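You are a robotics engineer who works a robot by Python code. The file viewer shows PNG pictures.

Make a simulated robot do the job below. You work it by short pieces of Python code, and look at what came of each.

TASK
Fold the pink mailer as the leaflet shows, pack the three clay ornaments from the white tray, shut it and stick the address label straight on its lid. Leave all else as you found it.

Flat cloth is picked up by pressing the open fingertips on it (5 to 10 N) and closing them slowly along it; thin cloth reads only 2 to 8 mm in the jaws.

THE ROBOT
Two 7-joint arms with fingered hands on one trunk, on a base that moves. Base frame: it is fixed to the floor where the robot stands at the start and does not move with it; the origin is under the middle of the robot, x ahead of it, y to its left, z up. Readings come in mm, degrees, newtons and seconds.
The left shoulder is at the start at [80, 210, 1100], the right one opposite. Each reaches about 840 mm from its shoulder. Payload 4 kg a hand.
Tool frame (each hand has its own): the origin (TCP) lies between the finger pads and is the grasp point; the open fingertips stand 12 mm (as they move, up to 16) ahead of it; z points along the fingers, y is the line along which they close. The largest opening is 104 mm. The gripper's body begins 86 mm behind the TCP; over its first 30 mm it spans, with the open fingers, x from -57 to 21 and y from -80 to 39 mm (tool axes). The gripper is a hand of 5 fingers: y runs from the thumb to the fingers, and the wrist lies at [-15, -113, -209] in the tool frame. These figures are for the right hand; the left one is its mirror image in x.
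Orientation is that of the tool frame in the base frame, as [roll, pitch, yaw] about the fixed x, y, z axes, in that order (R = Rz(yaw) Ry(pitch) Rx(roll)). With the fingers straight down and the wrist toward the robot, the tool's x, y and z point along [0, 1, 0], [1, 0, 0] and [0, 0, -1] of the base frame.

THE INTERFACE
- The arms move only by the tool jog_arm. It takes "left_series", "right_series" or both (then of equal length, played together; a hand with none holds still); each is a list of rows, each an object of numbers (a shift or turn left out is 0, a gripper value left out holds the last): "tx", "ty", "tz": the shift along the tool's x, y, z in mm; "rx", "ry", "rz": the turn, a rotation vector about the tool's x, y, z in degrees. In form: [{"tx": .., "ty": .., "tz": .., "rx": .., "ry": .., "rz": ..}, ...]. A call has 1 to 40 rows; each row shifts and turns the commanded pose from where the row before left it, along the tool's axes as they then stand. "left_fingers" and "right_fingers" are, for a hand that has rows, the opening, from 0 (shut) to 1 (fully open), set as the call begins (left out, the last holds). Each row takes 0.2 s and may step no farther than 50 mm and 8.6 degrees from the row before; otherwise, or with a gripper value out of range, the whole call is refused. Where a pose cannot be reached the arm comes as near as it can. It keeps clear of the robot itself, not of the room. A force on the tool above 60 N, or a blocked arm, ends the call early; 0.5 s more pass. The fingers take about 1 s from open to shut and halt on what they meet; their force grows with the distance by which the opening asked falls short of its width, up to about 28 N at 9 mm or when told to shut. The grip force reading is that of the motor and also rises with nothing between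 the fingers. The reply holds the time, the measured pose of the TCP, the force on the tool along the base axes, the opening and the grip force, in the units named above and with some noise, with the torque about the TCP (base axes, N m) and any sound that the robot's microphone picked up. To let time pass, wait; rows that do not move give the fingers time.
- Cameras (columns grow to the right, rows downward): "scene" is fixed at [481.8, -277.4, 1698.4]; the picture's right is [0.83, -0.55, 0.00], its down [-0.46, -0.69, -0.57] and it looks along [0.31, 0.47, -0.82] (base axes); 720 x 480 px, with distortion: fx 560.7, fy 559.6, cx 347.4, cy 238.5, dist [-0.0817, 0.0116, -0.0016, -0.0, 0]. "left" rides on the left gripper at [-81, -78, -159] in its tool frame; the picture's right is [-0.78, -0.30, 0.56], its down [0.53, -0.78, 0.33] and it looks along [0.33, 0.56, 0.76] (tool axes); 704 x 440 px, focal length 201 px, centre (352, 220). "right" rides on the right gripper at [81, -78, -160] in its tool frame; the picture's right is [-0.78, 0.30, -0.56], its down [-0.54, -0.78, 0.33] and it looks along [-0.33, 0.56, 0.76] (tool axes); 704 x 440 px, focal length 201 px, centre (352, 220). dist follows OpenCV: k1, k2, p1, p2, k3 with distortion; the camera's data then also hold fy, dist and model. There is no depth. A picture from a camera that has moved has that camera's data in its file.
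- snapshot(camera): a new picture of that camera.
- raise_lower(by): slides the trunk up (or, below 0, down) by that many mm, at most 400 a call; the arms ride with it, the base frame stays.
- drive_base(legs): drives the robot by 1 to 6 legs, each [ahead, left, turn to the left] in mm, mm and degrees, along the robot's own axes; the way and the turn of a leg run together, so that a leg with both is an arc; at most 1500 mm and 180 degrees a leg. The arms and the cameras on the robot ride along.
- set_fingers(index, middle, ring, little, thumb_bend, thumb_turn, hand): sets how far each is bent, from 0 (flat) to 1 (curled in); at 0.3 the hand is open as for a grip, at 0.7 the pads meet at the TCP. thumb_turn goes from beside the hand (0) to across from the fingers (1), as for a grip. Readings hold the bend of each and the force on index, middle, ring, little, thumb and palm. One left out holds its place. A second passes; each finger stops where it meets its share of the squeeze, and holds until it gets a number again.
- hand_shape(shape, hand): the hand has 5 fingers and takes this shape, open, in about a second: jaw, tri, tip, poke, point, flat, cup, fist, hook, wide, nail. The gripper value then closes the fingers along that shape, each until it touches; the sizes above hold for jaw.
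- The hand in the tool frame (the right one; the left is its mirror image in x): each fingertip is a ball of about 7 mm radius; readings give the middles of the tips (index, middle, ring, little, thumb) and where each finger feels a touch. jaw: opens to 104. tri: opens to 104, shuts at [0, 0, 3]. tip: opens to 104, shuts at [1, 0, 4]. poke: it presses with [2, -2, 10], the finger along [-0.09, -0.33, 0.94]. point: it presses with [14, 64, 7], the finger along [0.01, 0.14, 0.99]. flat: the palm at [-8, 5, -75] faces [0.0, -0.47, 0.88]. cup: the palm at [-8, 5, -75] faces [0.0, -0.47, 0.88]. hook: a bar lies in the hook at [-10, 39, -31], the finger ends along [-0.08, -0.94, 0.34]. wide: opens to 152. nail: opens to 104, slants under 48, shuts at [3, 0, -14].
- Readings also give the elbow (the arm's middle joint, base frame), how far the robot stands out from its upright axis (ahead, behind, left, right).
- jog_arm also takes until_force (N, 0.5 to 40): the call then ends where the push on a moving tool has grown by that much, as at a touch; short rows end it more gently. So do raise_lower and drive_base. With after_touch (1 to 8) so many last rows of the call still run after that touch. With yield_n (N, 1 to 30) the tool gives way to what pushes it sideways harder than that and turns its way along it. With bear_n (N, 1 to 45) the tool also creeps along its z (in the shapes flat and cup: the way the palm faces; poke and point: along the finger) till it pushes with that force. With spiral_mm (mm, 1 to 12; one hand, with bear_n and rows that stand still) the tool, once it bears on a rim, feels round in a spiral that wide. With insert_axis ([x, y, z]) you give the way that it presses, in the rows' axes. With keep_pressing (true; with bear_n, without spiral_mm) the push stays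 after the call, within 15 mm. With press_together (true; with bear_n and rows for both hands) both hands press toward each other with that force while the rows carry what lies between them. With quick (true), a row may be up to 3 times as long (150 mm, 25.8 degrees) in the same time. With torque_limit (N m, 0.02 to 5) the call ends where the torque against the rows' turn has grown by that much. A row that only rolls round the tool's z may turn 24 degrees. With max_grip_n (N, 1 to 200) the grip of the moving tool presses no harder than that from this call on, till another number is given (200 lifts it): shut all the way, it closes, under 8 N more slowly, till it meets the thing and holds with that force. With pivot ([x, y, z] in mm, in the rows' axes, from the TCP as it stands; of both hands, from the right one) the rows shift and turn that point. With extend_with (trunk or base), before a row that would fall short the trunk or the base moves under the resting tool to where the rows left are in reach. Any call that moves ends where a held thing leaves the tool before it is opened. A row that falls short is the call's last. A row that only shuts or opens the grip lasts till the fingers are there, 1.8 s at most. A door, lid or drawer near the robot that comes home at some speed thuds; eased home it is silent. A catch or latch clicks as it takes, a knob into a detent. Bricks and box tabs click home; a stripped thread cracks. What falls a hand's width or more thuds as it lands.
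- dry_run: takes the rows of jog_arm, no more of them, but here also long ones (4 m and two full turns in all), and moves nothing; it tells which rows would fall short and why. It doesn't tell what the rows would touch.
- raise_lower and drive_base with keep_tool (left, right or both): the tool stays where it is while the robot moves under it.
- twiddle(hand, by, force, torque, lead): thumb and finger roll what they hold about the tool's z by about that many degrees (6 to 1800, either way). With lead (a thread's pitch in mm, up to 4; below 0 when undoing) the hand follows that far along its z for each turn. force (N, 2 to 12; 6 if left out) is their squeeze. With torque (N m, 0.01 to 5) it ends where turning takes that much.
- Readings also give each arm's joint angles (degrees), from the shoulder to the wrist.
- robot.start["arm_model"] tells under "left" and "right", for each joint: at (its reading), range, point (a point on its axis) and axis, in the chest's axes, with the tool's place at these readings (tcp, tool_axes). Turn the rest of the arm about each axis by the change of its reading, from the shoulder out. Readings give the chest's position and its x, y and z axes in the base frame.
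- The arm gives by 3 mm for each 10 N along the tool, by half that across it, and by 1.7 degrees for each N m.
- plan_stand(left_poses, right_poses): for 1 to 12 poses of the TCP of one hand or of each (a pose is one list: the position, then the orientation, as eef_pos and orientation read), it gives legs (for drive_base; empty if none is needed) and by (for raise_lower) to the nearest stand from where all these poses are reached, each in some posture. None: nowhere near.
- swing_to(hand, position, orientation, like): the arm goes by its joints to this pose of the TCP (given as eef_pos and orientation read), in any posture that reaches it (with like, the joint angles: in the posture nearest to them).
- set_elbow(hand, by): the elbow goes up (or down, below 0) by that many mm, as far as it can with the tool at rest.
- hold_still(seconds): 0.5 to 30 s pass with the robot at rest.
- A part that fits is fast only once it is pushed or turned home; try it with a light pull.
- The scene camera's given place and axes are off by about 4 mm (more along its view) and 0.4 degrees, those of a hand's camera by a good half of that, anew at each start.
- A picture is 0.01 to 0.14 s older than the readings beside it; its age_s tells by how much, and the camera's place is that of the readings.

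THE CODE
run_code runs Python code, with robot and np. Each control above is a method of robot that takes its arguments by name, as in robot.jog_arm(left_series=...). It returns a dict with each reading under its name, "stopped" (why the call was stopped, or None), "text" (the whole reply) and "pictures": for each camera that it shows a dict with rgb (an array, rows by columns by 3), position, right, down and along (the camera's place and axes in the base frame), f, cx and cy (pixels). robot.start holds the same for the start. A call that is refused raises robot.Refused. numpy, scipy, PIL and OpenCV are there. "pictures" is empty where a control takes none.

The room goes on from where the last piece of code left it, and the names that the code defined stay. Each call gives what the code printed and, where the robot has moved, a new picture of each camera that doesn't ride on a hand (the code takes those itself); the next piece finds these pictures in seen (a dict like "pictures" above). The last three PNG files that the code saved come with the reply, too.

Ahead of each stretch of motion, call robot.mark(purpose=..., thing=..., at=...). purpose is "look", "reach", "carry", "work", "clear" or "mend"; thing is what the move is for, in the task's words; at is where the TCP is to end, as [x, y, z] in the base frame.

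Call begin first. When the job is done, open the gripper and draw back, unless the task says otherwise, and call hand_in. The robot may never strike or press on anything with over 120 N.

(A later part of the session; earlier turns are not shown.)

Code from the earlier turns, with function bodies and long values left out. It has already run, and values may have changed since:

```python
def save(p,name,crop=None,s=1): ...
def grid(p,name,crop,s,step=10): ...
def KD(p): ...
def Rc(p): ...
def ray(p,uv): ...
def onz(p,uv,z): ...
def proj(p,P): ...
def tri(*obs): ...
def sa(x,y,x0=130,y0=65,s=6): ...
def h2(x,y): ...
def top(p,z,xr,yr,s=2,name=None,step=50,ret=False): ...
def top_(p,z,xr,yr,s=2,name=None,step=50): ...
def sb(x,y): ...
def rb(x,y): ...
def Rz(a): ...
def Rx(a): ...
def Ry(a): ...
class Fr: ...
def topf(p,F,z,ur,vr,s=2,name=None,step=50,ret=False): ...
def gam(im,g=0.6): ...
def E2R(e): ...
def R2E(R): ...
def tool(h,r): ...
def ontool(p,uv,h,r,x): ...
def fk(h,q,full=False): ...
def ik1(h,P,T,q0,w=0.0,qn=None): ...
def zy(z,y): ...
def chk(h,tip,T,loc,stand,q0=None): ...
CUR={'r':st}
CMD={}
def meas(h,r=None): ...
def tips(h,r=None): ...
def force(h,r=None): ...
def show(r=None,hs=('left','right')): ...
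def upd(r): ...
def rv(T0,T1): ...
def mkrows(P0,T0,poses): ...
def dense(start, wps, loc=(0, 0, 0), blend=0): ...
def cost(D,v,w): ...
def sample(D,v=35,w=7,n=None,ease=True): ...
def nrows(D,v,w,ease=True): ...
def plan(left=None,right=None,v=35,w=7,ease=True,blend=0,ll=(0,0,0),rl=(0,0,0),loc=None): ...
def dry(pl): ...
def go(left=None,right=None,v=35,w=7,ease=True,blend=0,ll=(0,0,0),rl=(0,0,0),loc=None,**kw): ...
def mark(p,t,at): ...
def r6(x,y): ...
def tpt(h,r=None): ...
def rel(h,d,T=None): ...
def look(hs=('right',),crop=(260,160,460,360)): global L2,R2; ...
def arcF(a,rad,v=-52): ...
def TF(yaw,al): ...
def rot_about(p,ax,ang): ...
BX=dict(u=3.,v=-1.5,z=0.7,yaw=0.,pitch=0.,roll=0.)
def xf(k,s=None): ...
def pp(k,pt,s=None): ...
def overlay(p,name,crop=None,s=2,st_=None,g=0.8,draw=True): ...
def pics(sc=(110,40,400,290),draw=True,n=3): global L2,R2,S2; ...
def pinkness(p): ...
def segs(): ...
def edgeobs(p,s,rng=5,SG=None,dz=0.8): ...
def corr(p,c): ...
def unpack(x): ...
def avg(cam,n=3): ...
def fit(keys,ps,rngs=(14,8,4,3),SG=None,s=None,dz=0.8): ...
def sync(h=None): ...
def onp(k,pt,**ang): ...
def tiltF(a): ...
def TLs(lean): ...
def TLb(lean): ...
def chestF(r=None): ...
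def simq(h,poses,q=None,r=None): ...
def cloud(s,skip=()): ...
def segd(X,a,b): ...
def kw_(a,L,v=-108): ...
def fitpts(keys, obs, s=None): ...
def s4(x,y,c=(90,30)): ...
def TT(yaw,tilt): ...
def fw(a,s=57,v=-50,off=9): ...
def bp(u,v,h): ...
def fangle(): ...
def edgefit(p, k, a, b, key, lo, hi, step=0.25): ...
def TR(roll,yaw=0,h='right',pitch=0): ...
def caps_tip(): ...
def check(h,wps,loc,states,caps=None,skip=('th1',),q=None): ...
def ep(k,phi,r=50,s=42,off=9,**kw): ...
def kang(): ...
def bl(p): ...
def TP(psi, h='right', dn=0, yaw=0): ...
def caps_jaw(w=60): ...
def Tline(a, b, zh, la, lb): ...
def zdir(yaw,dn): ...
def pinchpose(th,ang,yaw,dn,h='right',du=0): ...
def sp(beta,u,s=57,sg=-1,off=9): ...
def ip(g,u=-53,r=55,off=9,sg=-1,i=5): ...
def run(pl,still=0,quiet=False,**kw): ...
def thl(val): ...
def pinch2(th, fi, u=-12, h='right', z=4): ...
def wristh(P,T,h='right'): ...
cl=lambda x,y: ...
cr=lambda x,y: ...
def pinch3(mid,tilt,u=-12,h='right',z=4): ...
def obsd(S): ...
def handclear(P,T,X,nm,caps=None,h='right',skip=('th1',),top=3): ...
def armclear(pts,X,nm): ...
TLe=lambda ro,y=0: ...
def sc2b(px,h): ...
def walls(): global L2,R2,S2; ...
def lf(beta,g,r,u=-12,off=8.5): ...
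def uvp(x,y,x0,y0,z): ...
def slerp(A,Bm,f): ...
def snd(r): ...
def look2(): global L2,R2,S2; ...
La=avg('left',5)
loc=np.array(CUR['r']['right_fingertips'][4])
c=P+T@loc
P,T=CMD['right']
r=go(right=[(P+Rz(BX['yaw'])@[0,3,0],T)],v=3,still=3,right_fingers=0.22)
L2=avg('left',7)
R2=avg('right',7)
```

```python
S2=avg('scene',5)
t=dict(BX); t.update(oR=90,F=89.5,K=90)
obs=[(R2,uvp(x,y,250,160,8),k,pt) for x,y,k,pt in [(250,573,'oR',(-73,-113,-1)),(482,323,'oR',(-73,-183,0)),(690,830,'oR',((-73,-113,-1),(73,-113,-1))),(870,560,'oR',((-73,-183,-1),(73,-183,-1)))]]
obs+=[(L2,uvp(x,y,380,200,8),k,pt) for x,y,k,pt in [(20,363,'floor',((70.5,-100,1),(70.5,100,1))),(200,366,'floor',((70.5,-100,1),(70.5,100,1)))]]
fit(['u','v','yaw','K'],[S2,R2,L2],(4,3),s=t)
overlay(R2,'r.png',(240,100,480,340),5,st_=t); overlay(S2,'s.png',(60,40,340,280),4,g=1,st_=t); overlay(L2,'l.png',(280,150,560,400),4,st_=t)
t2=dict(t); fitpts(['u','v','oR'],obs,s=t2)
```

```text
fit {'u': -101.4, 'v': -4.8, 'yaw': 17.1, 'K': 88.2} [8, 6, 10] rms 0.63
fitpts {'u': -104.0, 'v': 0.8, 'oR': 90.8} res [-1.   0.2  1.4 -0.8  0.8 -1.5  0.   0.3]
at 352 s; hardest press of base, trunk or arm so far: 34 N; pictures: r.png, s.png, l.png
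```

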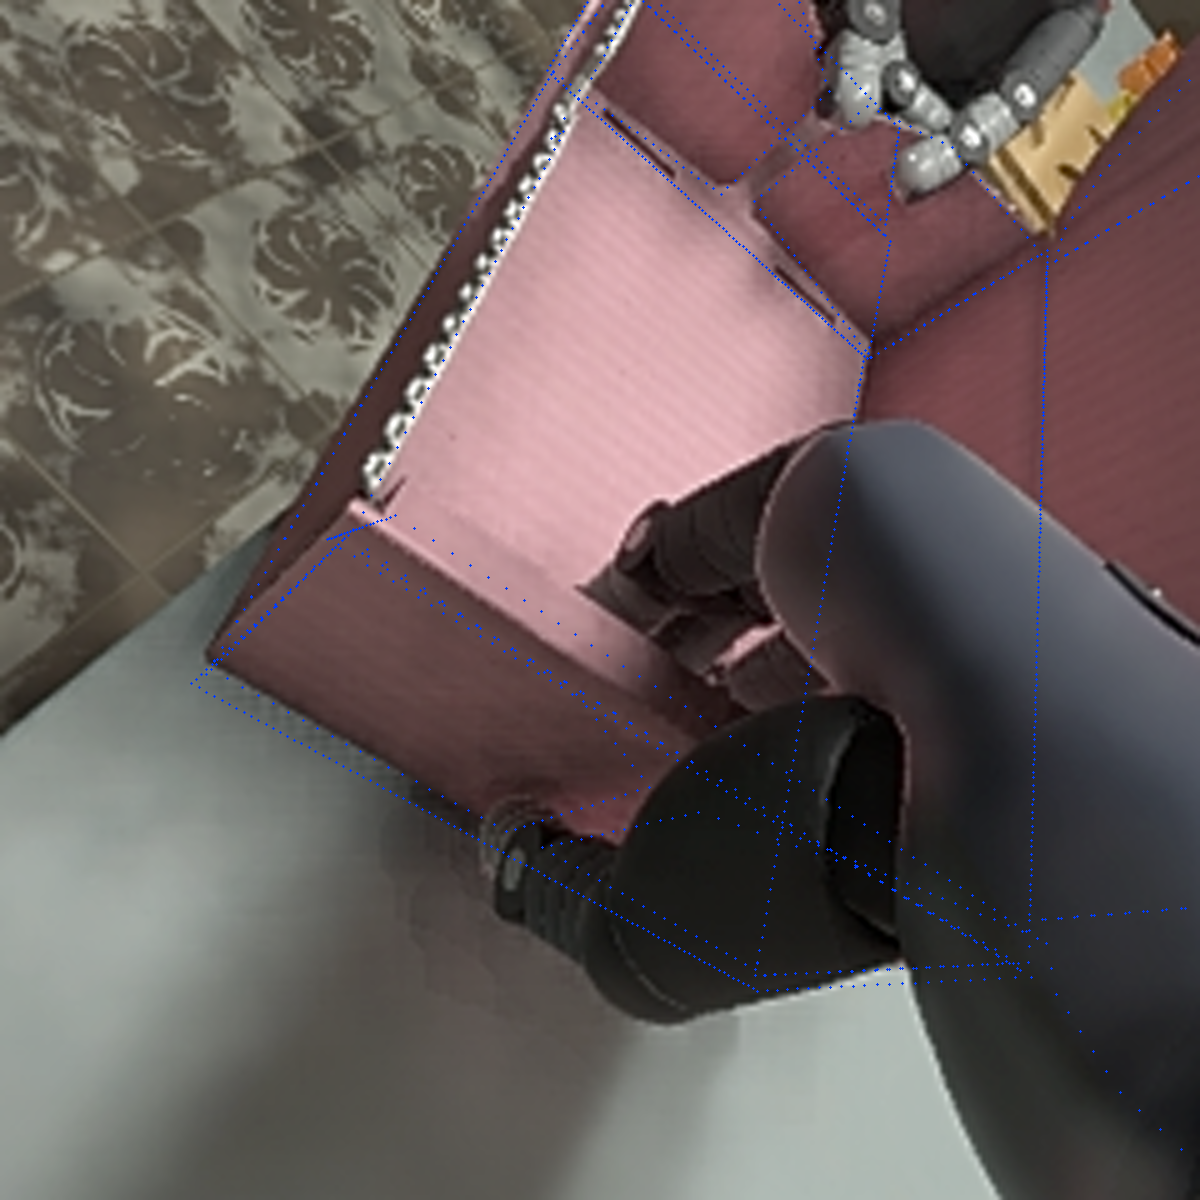

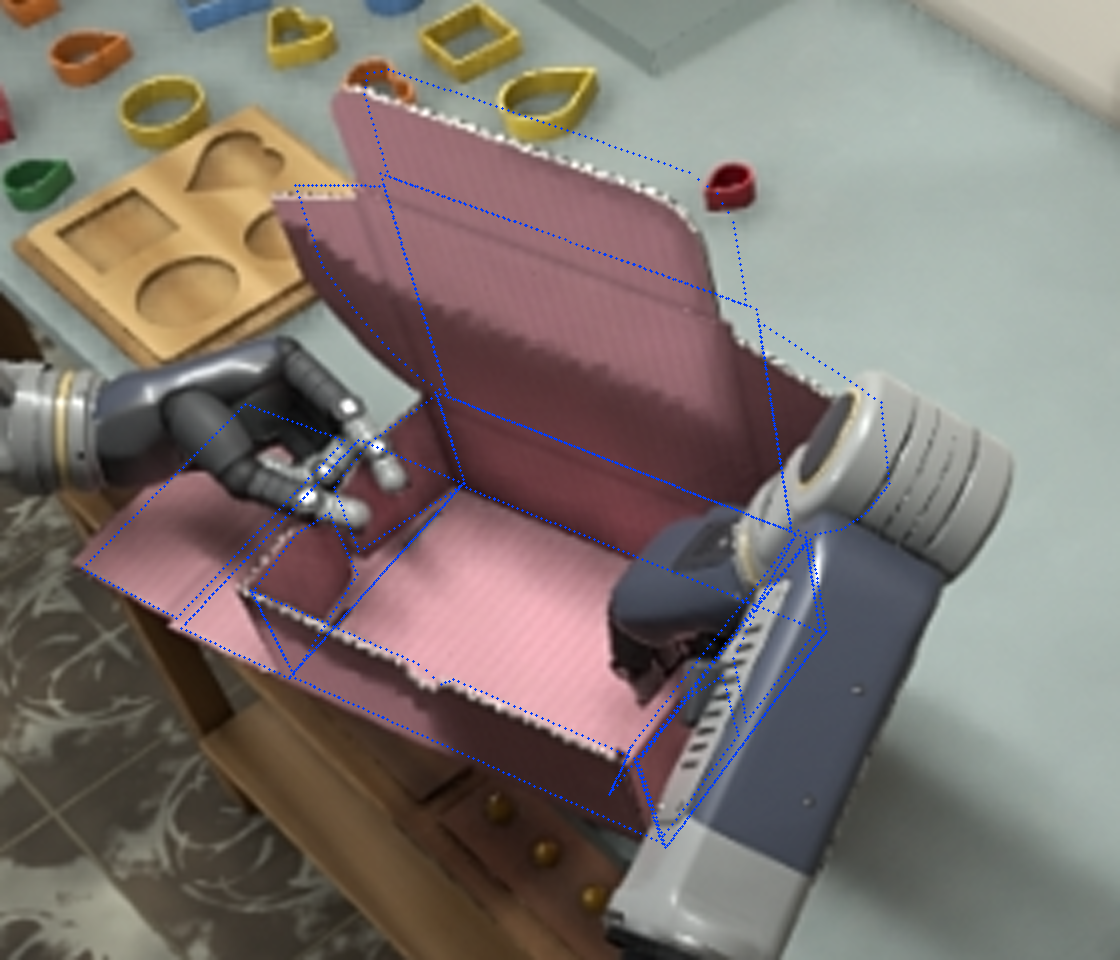

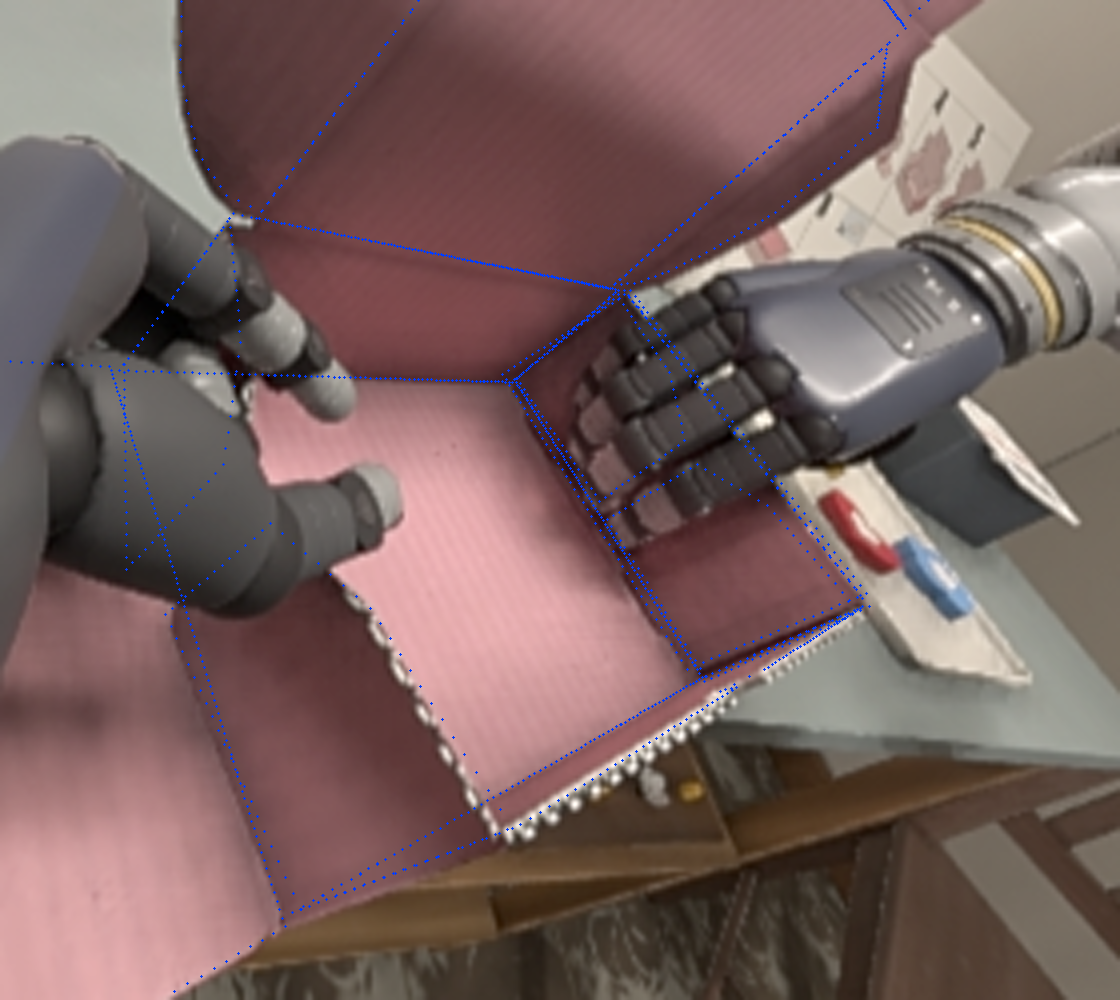

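```python
t=dict(BX); t.update(u=-103.5,v=0.8,yaw=16.3,K=92,oR=90.8,F=89,rR=80,iR=90)
fit(['u','v','yaw','K'],[S2,R2,L2],(8,4,3),s=t)
overlay(R2,'r.png',(240,100,480,340),5,st_=t); overlay(S2,'s.png',(60,40,340,280),4,g=1,st_=t); overlay(L2,'l.png',(280,150,560,400),4,st_=t)
print(CUR['r']['left_bend'],CUR['r']['left_fingertips'])
```

```text
fit {'u': -102.6, 'v': -0.2, 'yaw': 17.2, 'K': 91.9} [26, 19, 11] rms 1.03
[0.68, 0.91, 0.98, 0.98, 0.63, 0.98] [[-6.3, 7.9, 5.0], [8.4, -18.3, -38.9], [24.2, -12.1, -58.8], [36.1, -11.7, -63.9], [-5.7, -20.3, 4.1]]
at 352 s; hardest press of base, trunk or arm so far: 34 N; pictures: r.png, s.png, l.png
```

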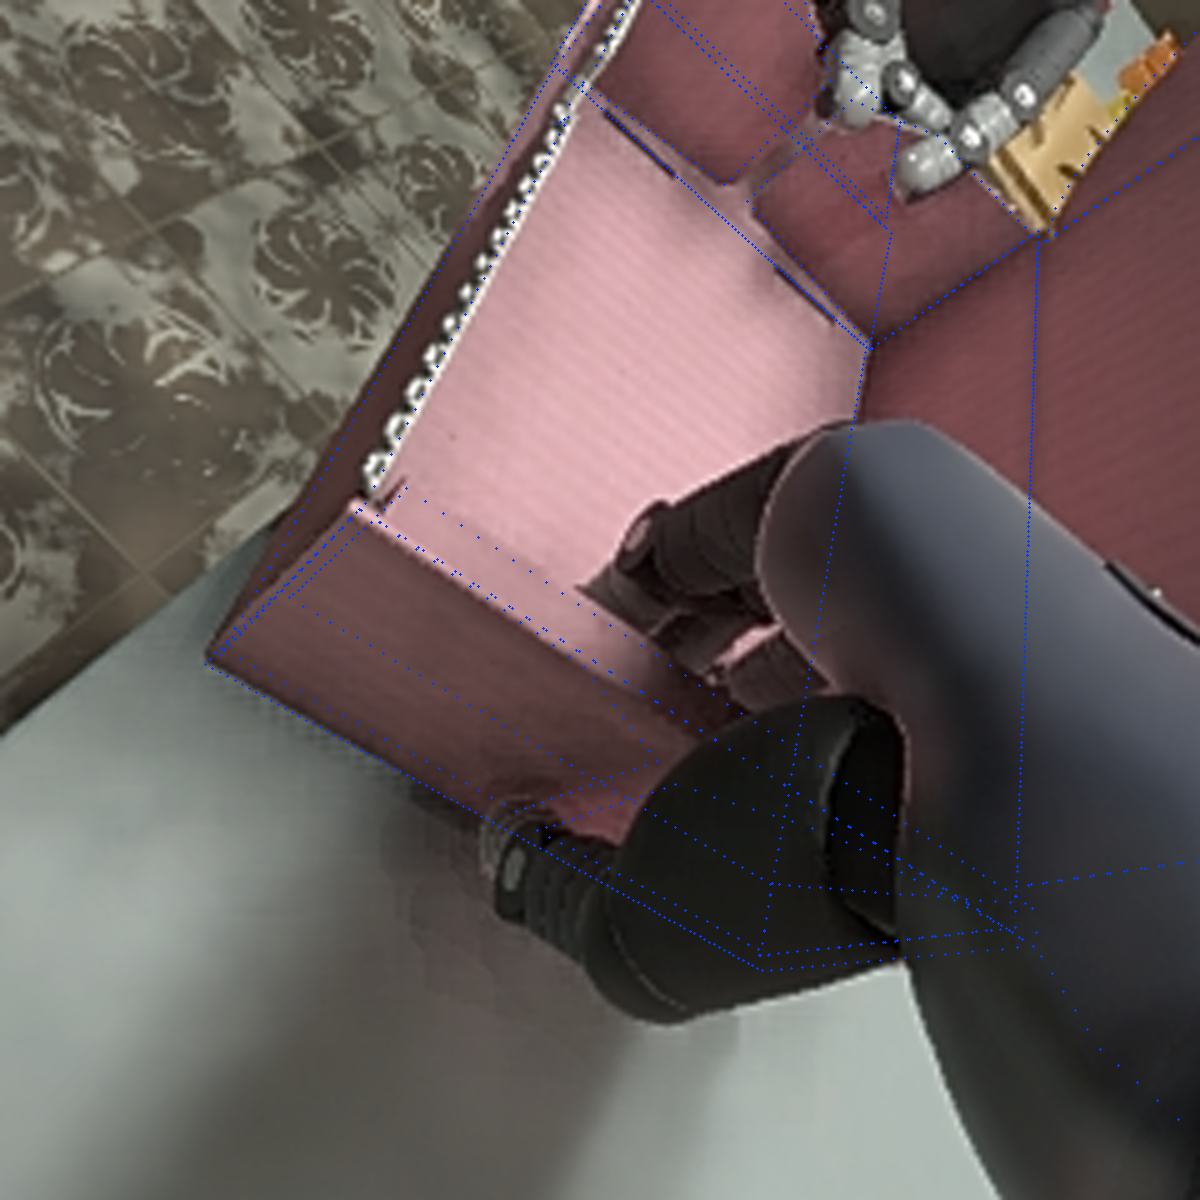

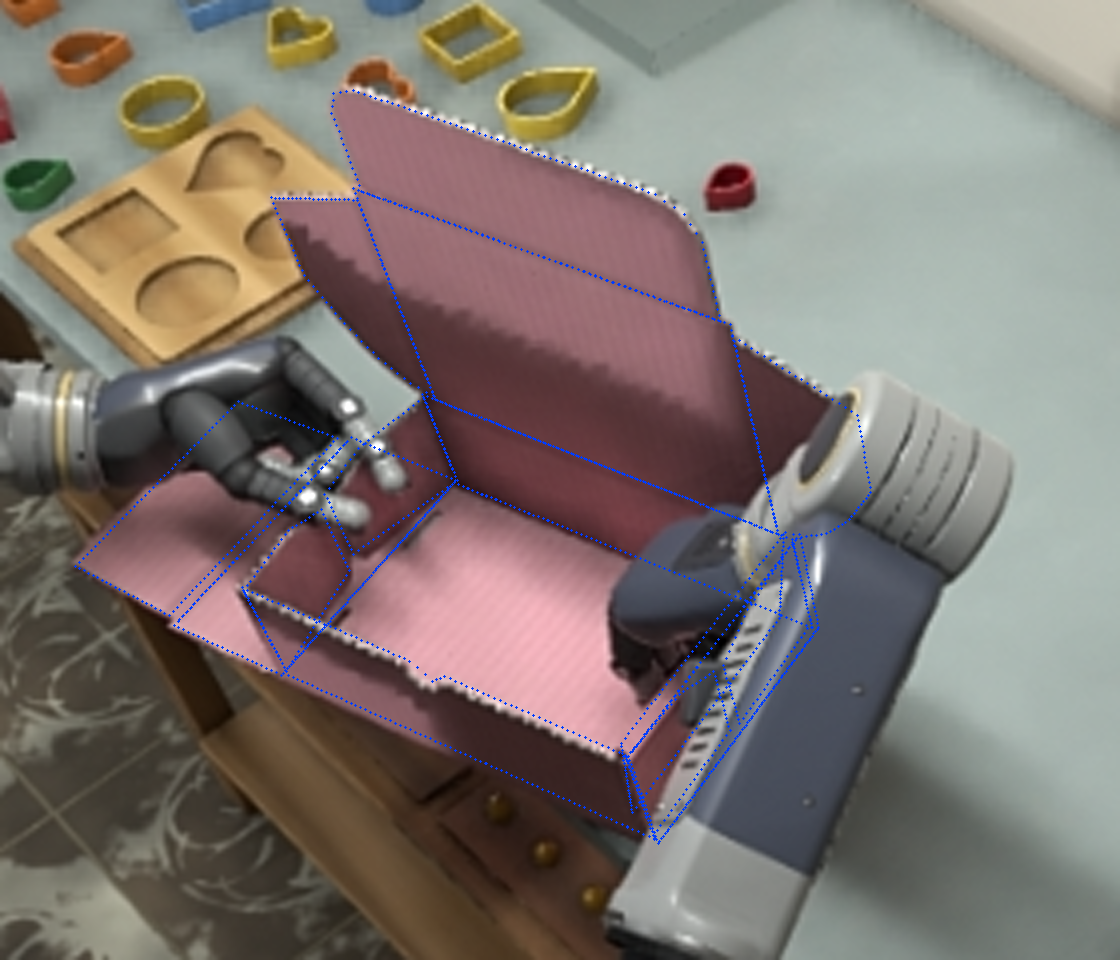

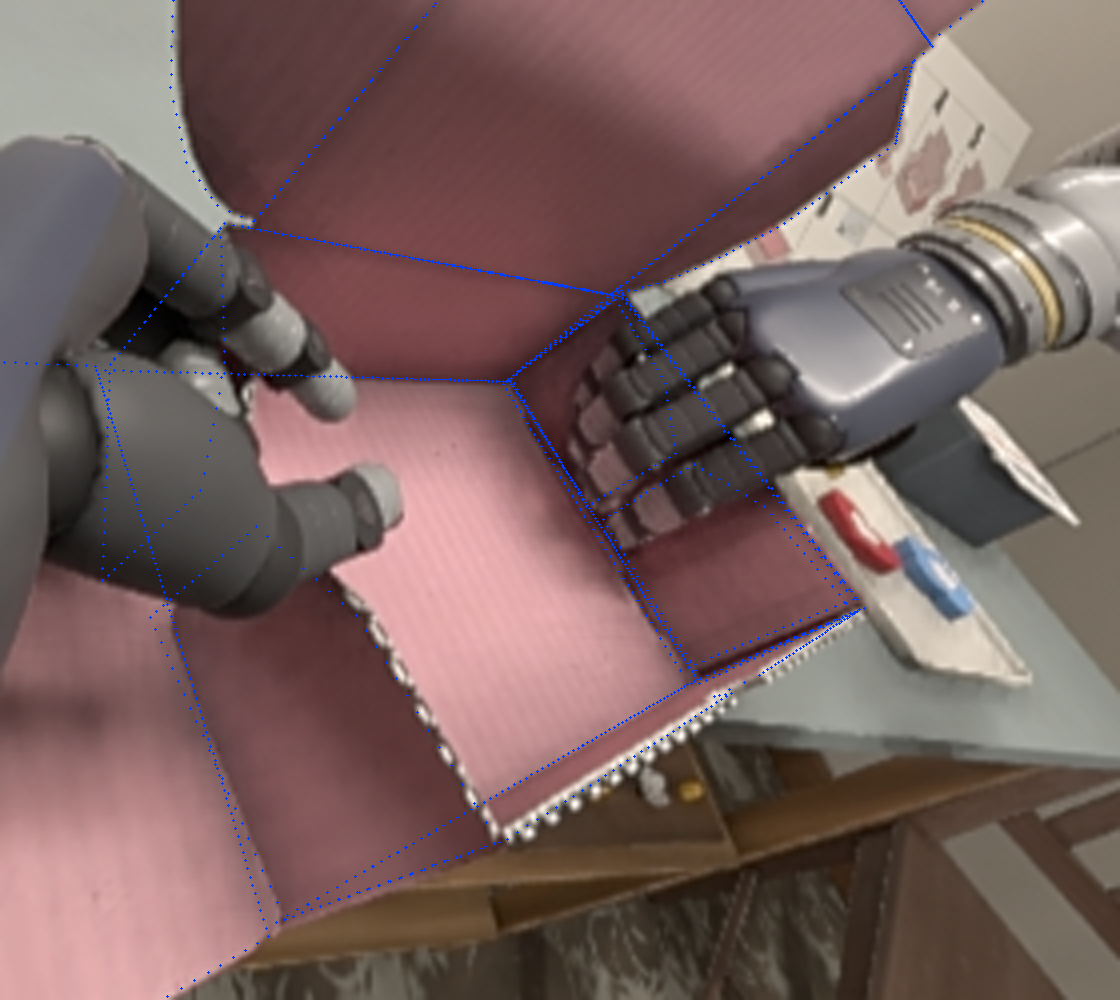

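```python
BX.update(t); sync('right')
def thpose(v,h,tilt,val,u=-10):
    T=TT(90,tilt); return (bp(u,v,h)-T@thl(val),T)
W1=[thpose(-120.5,40,22,0.26),thpose(-120,56,42,0.26)]
W2=[thpose(-119.7,64,54,0.105)]
W3=[thpose(-119.7,54,54,0.105)]
q=check('right',W1,(0,0,0),[dict(rR=60,iR=80),dict(rR=48,iR=63)],caps=caps_jaw(21),skip=('th1',))
q=check('right',W2+W3,(0,0,0),[dict(rR=48,iR=63),dict(rR=100,iR=63)],caps=caps_jaw(13),skip=('th1',))
for P,T in W1+W2+W3: print(wristh(P,T))
dry(plan(right=W1+W2+W3,v=20))
```

```text
[ -82. -102.   53.] [  17.   59.  -31.   51.   89. -106.  -82.] e0 | mi1-iR 0 ri1-iR 1 ix1-iR 1 | wr-wR 38, wh-wR 75
[ -80. -106.   74.] [  17.   58.  -23.   40.  100. -110.  -88.] e0 | mi1-iR 7 ix1-iR 7 ri1-iR 8 | wr-wR 68, wh-tray 82
[ -78. -113.   77.] [  16.   59.  -20.   29.  106. -113.  -93.] e0 | ix1-iR 2 mi1-iR 2 ri1-rR 4 | wh-tray 32, wr-tray 47
[ -78. -113.   67.] [  16.   59.  -20.   27.  106. -113.  -95.] e0 | ix1-rR -2 mi1-rR -2 ri1-rR 0 | wh-tray 23, wr-tray 38
[ -13. -272.  204.]
[   0. -316.  154.]
[   6. -334.  108.]
[   6. -334.   98.]
every row is in reach
right fingertips at the last pose, as now bent (base frame): [[657.0, 372.0, 902.0], [671.0, 380.0, 902.0], [687.0, 385.0, 903.0], [704.0, 384.0, 910.0], [671.0, 357.0, 878.0]]
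at 352 s; hardest press of base, trunk or arm so far: 34 N; pictures: scene
```

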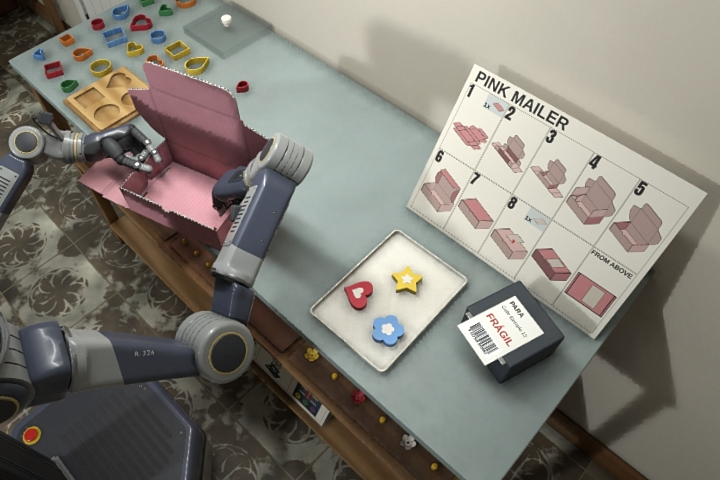

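```python
def thpose(v,h,tilt,val,u=-12,yaw=86):
    T=TT(yaw,tilt); return (bp(u,v,h)-T@thl(val),T)
r=upd(robot.set_fingers(hand='left',index=0.615)); snd(r); print(r['left_bend'],r['left_finger forces'])
W1=[thpose(-120.5,40,22,0.26),thpose(-120,58,42,0.26)]
mark('work','pink mailer: press the right ridge down so that the tabs can enter the slots',thpose(-119.7,56,51,0.09)[0])
r=go(right=W1,v=14,w=6,blend=8,right_fingers=0.26,max_grip_n=6); snd(r)
print(bl(tips('right')).round(1))
S2=avg('scene',3);L2=avg('left',5); R2=avg('right',5)
BX.update(rR=48,iR=63,K=90); fit(['K'],[S2,R2,L2],(8,4,3))
overlay(L2,'l.png',(380,200,520,340),8); overlay(R2,'r.png',(240,100,480,340),5)
```

```text
[0.58, 0.91, 0.98, 0.98, 0.62, 0.97] [4.6, 0.7, 0.0, 0.0, 1.2, 0.0]
t 355.8 stopped: None | base [123.4, 329.2, 13.0] chest z 1098.6
  TEXT ['left_touch: [[-0.6, 24.1, -18.8], -, -, -, [1.5, -33.4, -13.1]]', 'right_touch: [-, -, [-28.6, 13.0, 2.2], -, [0.5, -17.5, 6.9]]', "right joints allow a turn about the tool's z of: [240.0, -20.0]", 'hardest press of base, trunk or arm so far: 34 N']
  right P [ -80.1 -106.7   76.3] cmd-P [-1.3 -0.  -0.2] dang 0.3 F [ 0.6 -0.   0.4] w 26.9 ff [0.2, 0.1, 0.6, 0.0, 1.6, 0.0] 
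     q [19.4, 55.3, -23.8, 47.1, 100.5, -106.4, -83.5] idx [-89.9 -91.4  87.5] thumb [ -76.7 -120.7   58.4]
[[ -14.7  -90.9   87.5]
 [   2.2  -91.5   86.6]
 [  19.5  -95.3   88. ]
 [  32.  -106.8   96.6]
 [ -10.8 -122.8   58.4]]
fit {'K': 93.2} [7, 23, 8] rms 0.95
at 356 s; hardest press of base, trunk or arm so far: 34 N; pictures: scene, l.png, r.png
```

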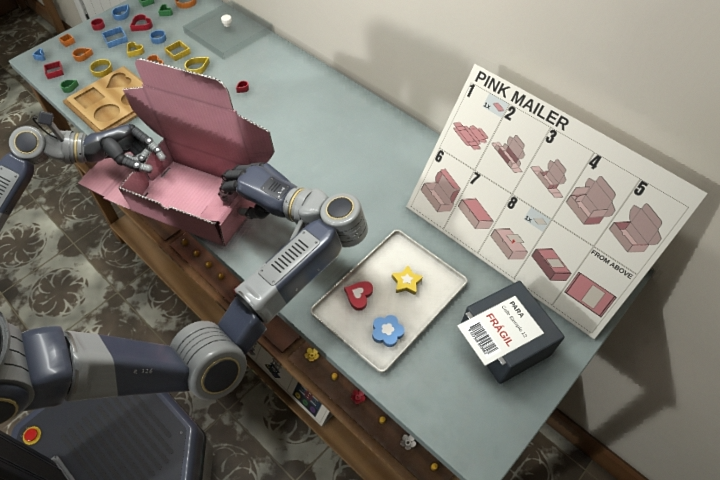

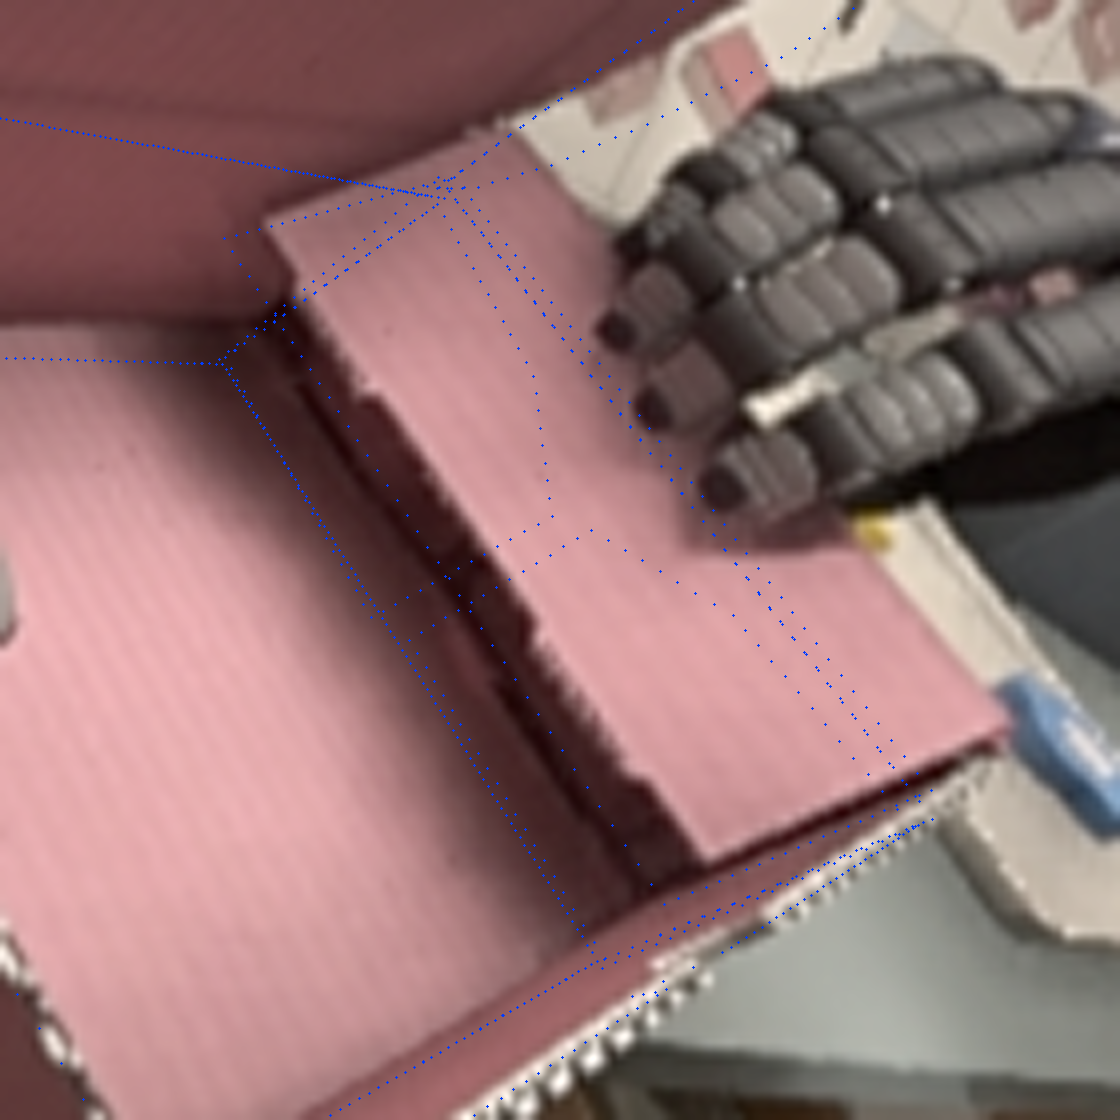

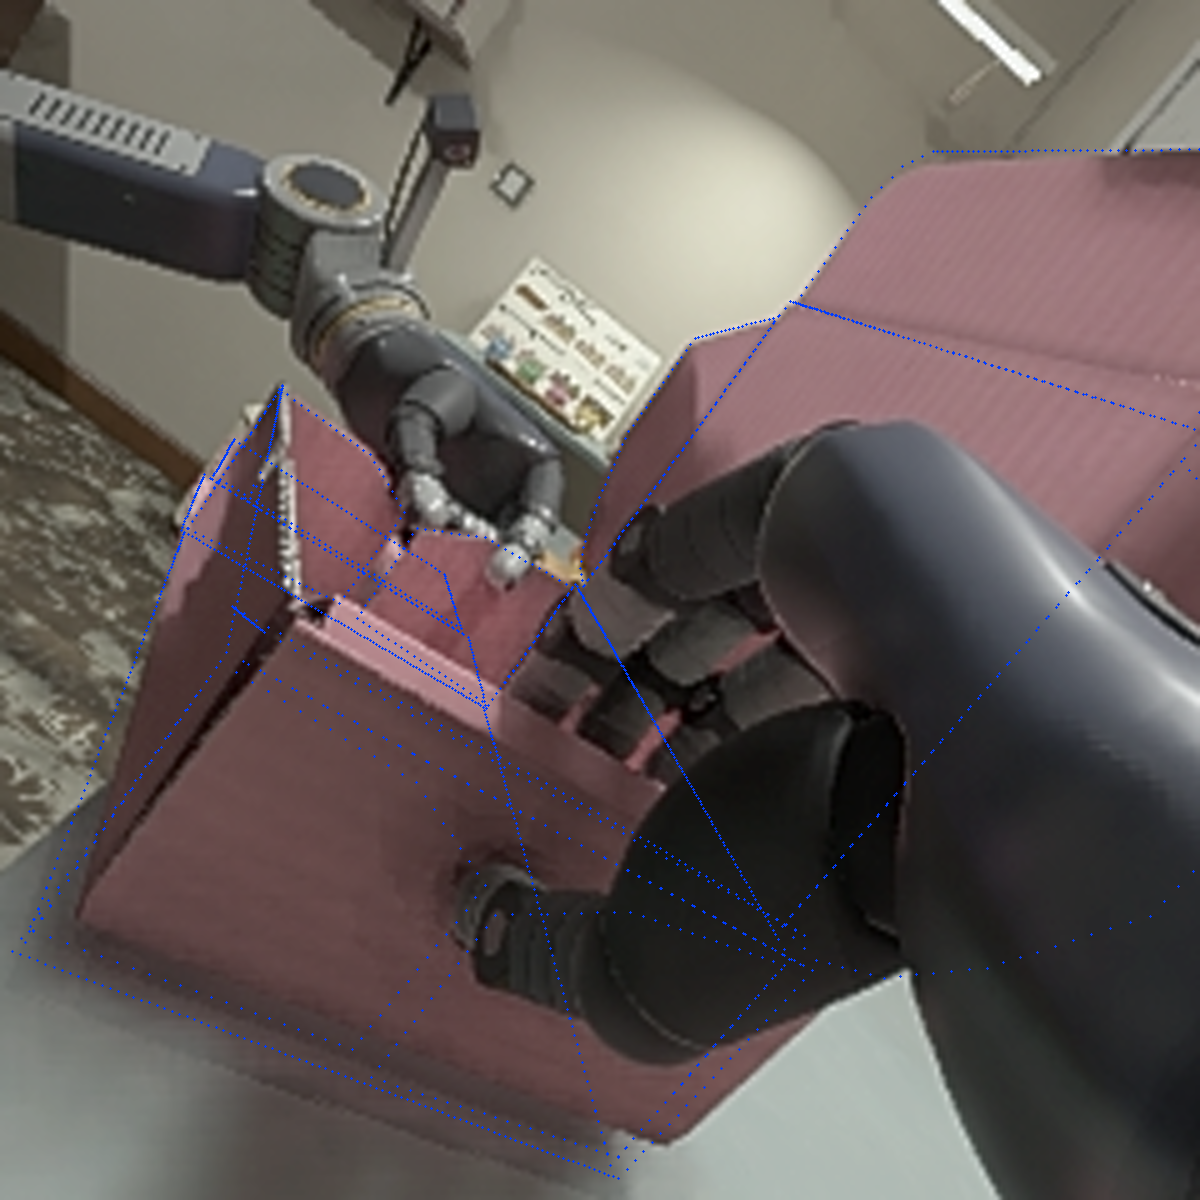

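```python
t=dict(BX); t.update(K=88,roll=-2,z=5,oR=89,rR=48,iR=70)
obs=[(R2,uvp(x,y,240,100,5),k,pt) for x,y,k,pt in [(78,917,'oR',(-73,-113,-1)),(297,622,'oR',(-73,-183,-1)),(668,1143,'oR',(73,-113,-1)),(287,393,'F',(-140.5,110)),(297,603,'F',(-140.5,-110)),(578,583,'K',(140.5,106)),(697,342,'wL',(252,162))]]
obs+=[(L2,uvp(x,y,380,200,8),k,pt) for x,y,k,pt in [(20,325,'floor',((70.5,-100,1),(70.5,100,1))),(265,222,'iR',(66,-256,-1)),(708,860,'iR',(-66,-256,-1)),(1003,722,'iR',(-69,-189.5,-1)),(510,125,'iR',(69,-189.5,-1))]]
obs+=[(R2,uvp(x,y,240,100,5),k,pt) for x,y,k,pt in [(335,597,'rR',(-69,-189.5,-1))]]
fitpts(['u','v','z','yaw','roll','pitch','K','F','oR','rR','iR'],obs,s=t)
overlay(L2,'l.png',(380,200,520,340),8,st_=t); overlay(R2,'r.png',(240,100,480,340),5,st_=t); overlay(S2,'s.png',(60,40,340,280),4,g=1,st_=t)
M=xf('floor',t); Mi=np.linalg.inv(M)
for h in ('left','right'): print(h,(tips(h)@Mi[:3,:3].T+Mi[:3,3]).round(1))
```

```text
fitpts {'u': -100.4, 'v': 0.2, 'z': 8.1, 'yaw': 18.3, 'roll': -3.4, 'pitch': 0.2, 'K': 90.9, 'F': 90.2, 'oR': 82.7, 'rR': 43.5, 'iR': 82.6} res [-1.1 -0.1 -0.7  0.4  0.3  0.1 -0.  -1.5  0.6 -0.3  0.7  0.3 -1.   0.7 -0.3 -0.5 -0.8 -0.5 -0.3  0.4  0.1 -0.1 -0.8  0.   0.1]
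left [[ 30.5  88.9  58.2]
 [ -0.1 140.2  60.6]
 [  8.5 163.8  53.4]
 [ 10.1 172.8  44.2]
 [ -5.9  94.8  59.9]]
right [[ -18.4  -95.    73.9]
 [  -1.5  -95.7   72.9]
 [  15.7  -99.9   74. ]
 [  28.  -112.2   81.8]
 [ -15.2 -125.1   42.9]]
at 356 s; hardest press of base, trunk or arm so far: 34 N; pictures: l.png, r.png, s.png
```

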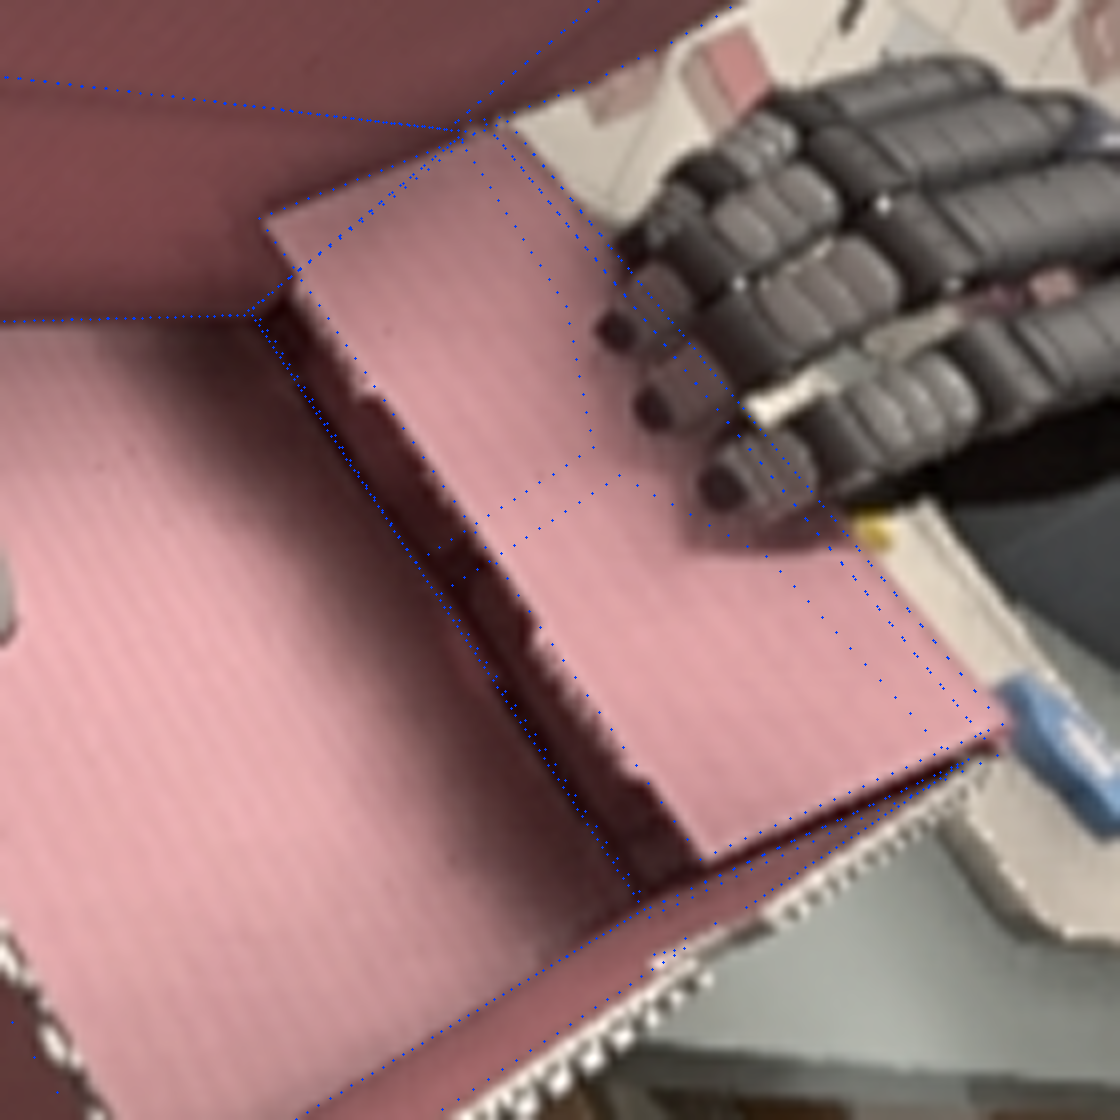

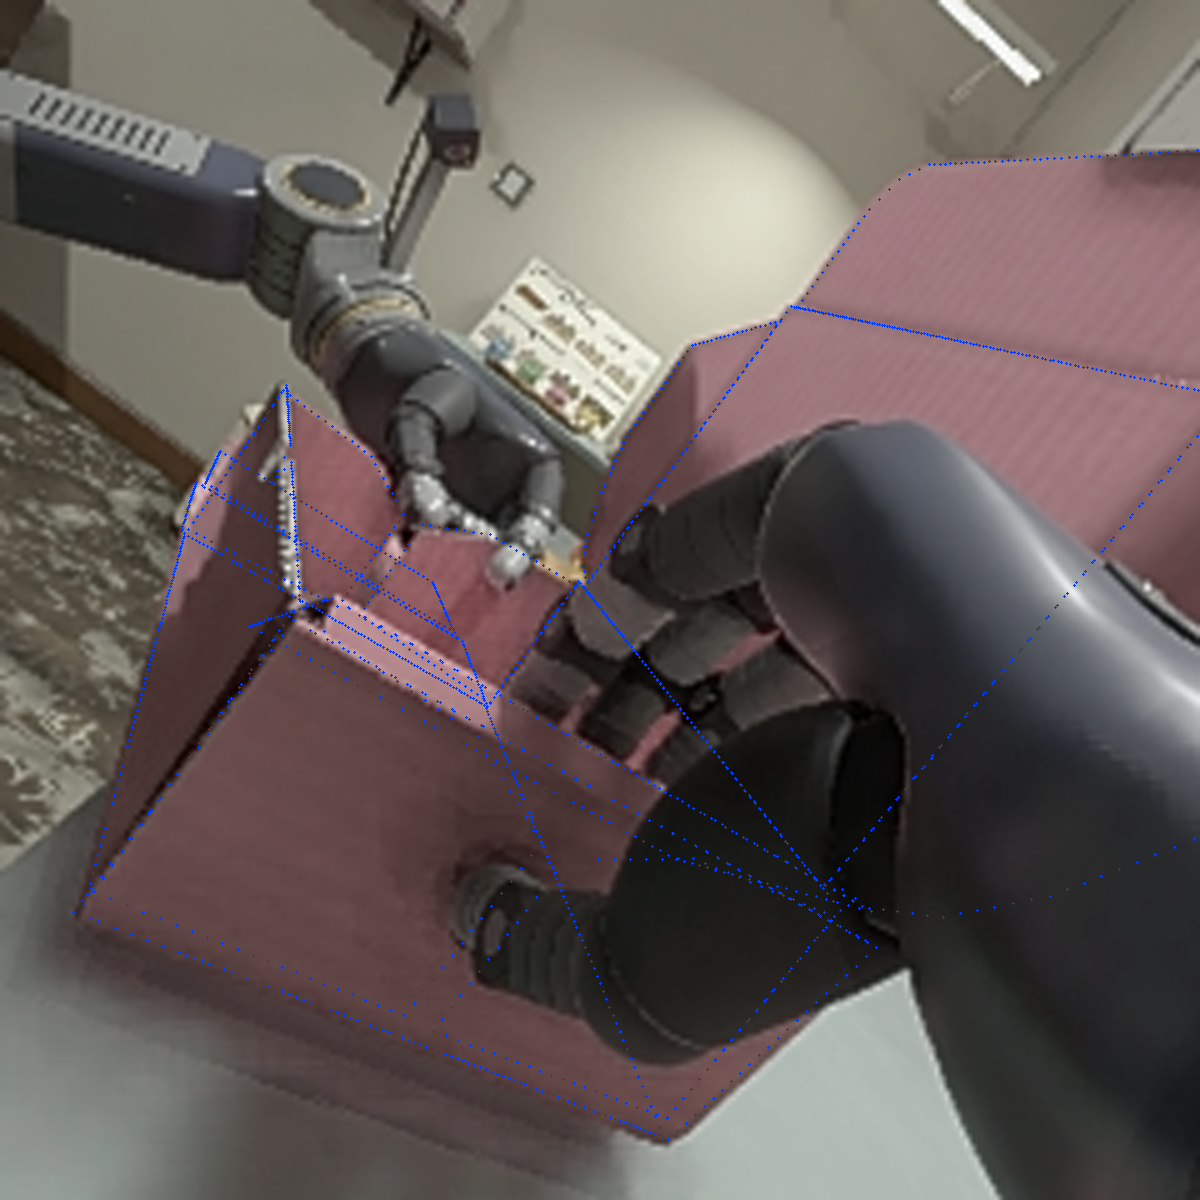

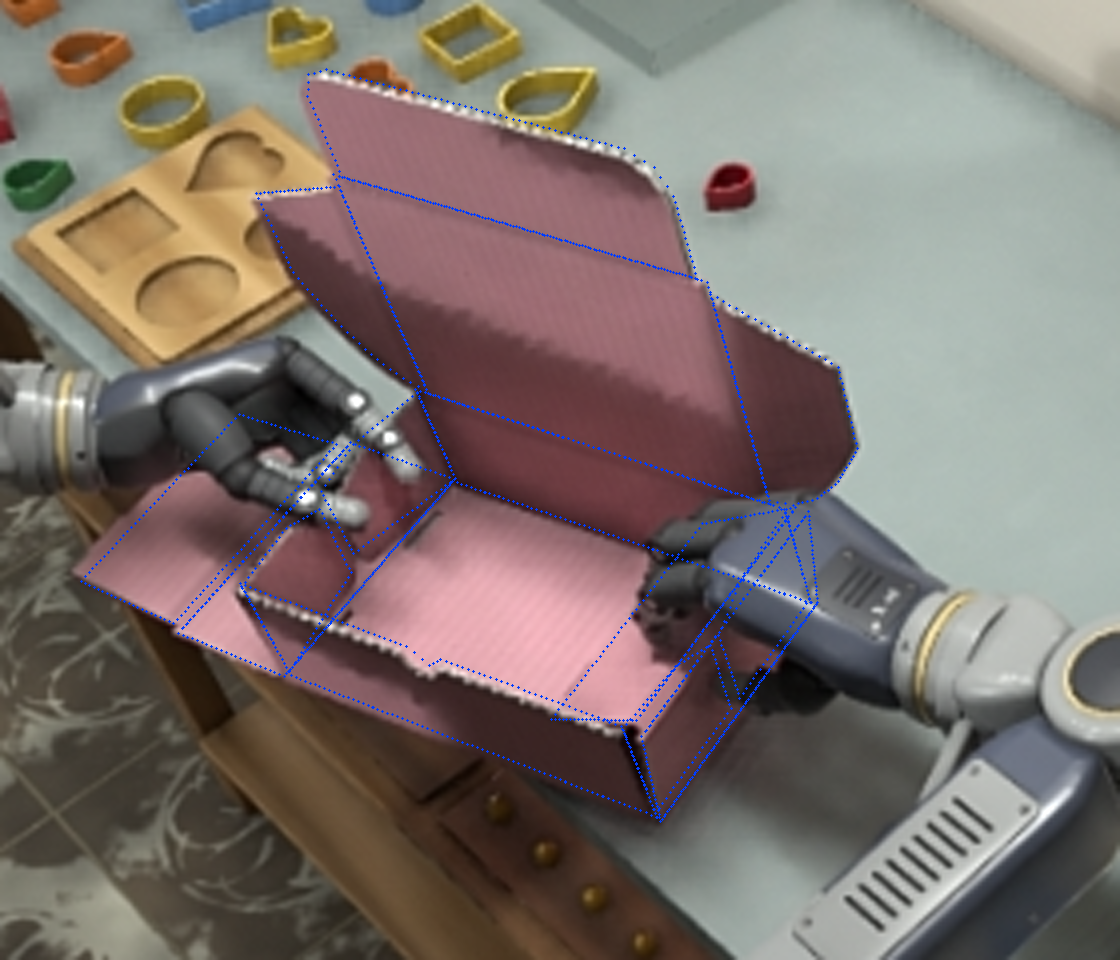

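```python
BX.update(u=t['u'],v=t['v']-0.3,yaw=t['yaw'],K=90.5,F=90,oR=91,rR=44,iR=80)
W2=[thpose(-119.7,63,51,0.09,u=-13)]
for i in range(2):
    r=go(right=W2,v=6,w=3,right_fingers=0.09,max_grip_n=6,still=3); snd(r)
    if not r['stopped']: break
print(bl(tips('right')).round(1))
S2=avg('scene',3);L2=avg('left',5); R2=avg('right',5)
overlay(L2,'l.png',(380,200,520,340),8); overlay(R2,'r.png',(240,100,480,340),5); overlay(S2,'s.png',(60,40,340,280),4,g=1)
```

```text
t 357.7 stopped: None | base [123.4, 329.2, 13.0] chest z 1098.6
  TEXT ['left_touch: [[-1.1, 23.1, -17.9], -, -, -, [0.8, -32.8, -13.1]]', 'right_touch: [[5.9, 11.4, 5.0], [-11.3, 11.8, 5.2], [-27.9, 12.1, 1.2], -, [-0.1, -14.8, 7.4]]', "right joints allow a turn about the tool's z of: [230.0, -10.0]", 'hardest press of base, trunk or arm so far: 34 N']
  right P [ -73.5 -112.9   73.9] cmd-P [-2.9 -0.2  0.8] dang 0.5 F [-0.  -0.2 -0.8] w 21.2 ff [2.1, 0.7, 0.6, 0.1, 3.6, 0.0] 
     q [17.8, 56.5, -20.6, 36.5, 104.9, -109.6, -89.6] idx [ -82.1 -101.7   84.2] thumb [ -71.1 -122.7   56.4]
[[ -14.5 -102.2   84.2]
 [   2.  -101.4   85. ]
 [  19.7 -105.9   87.8]
 [  31.9 -117.3   94.6]
 [ -10.6 -125.6   56.4]]
at 358 s; hardest press of base, trunk or arm so far: 34 N; pictures: scene, l.png, r.png, s.png
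```

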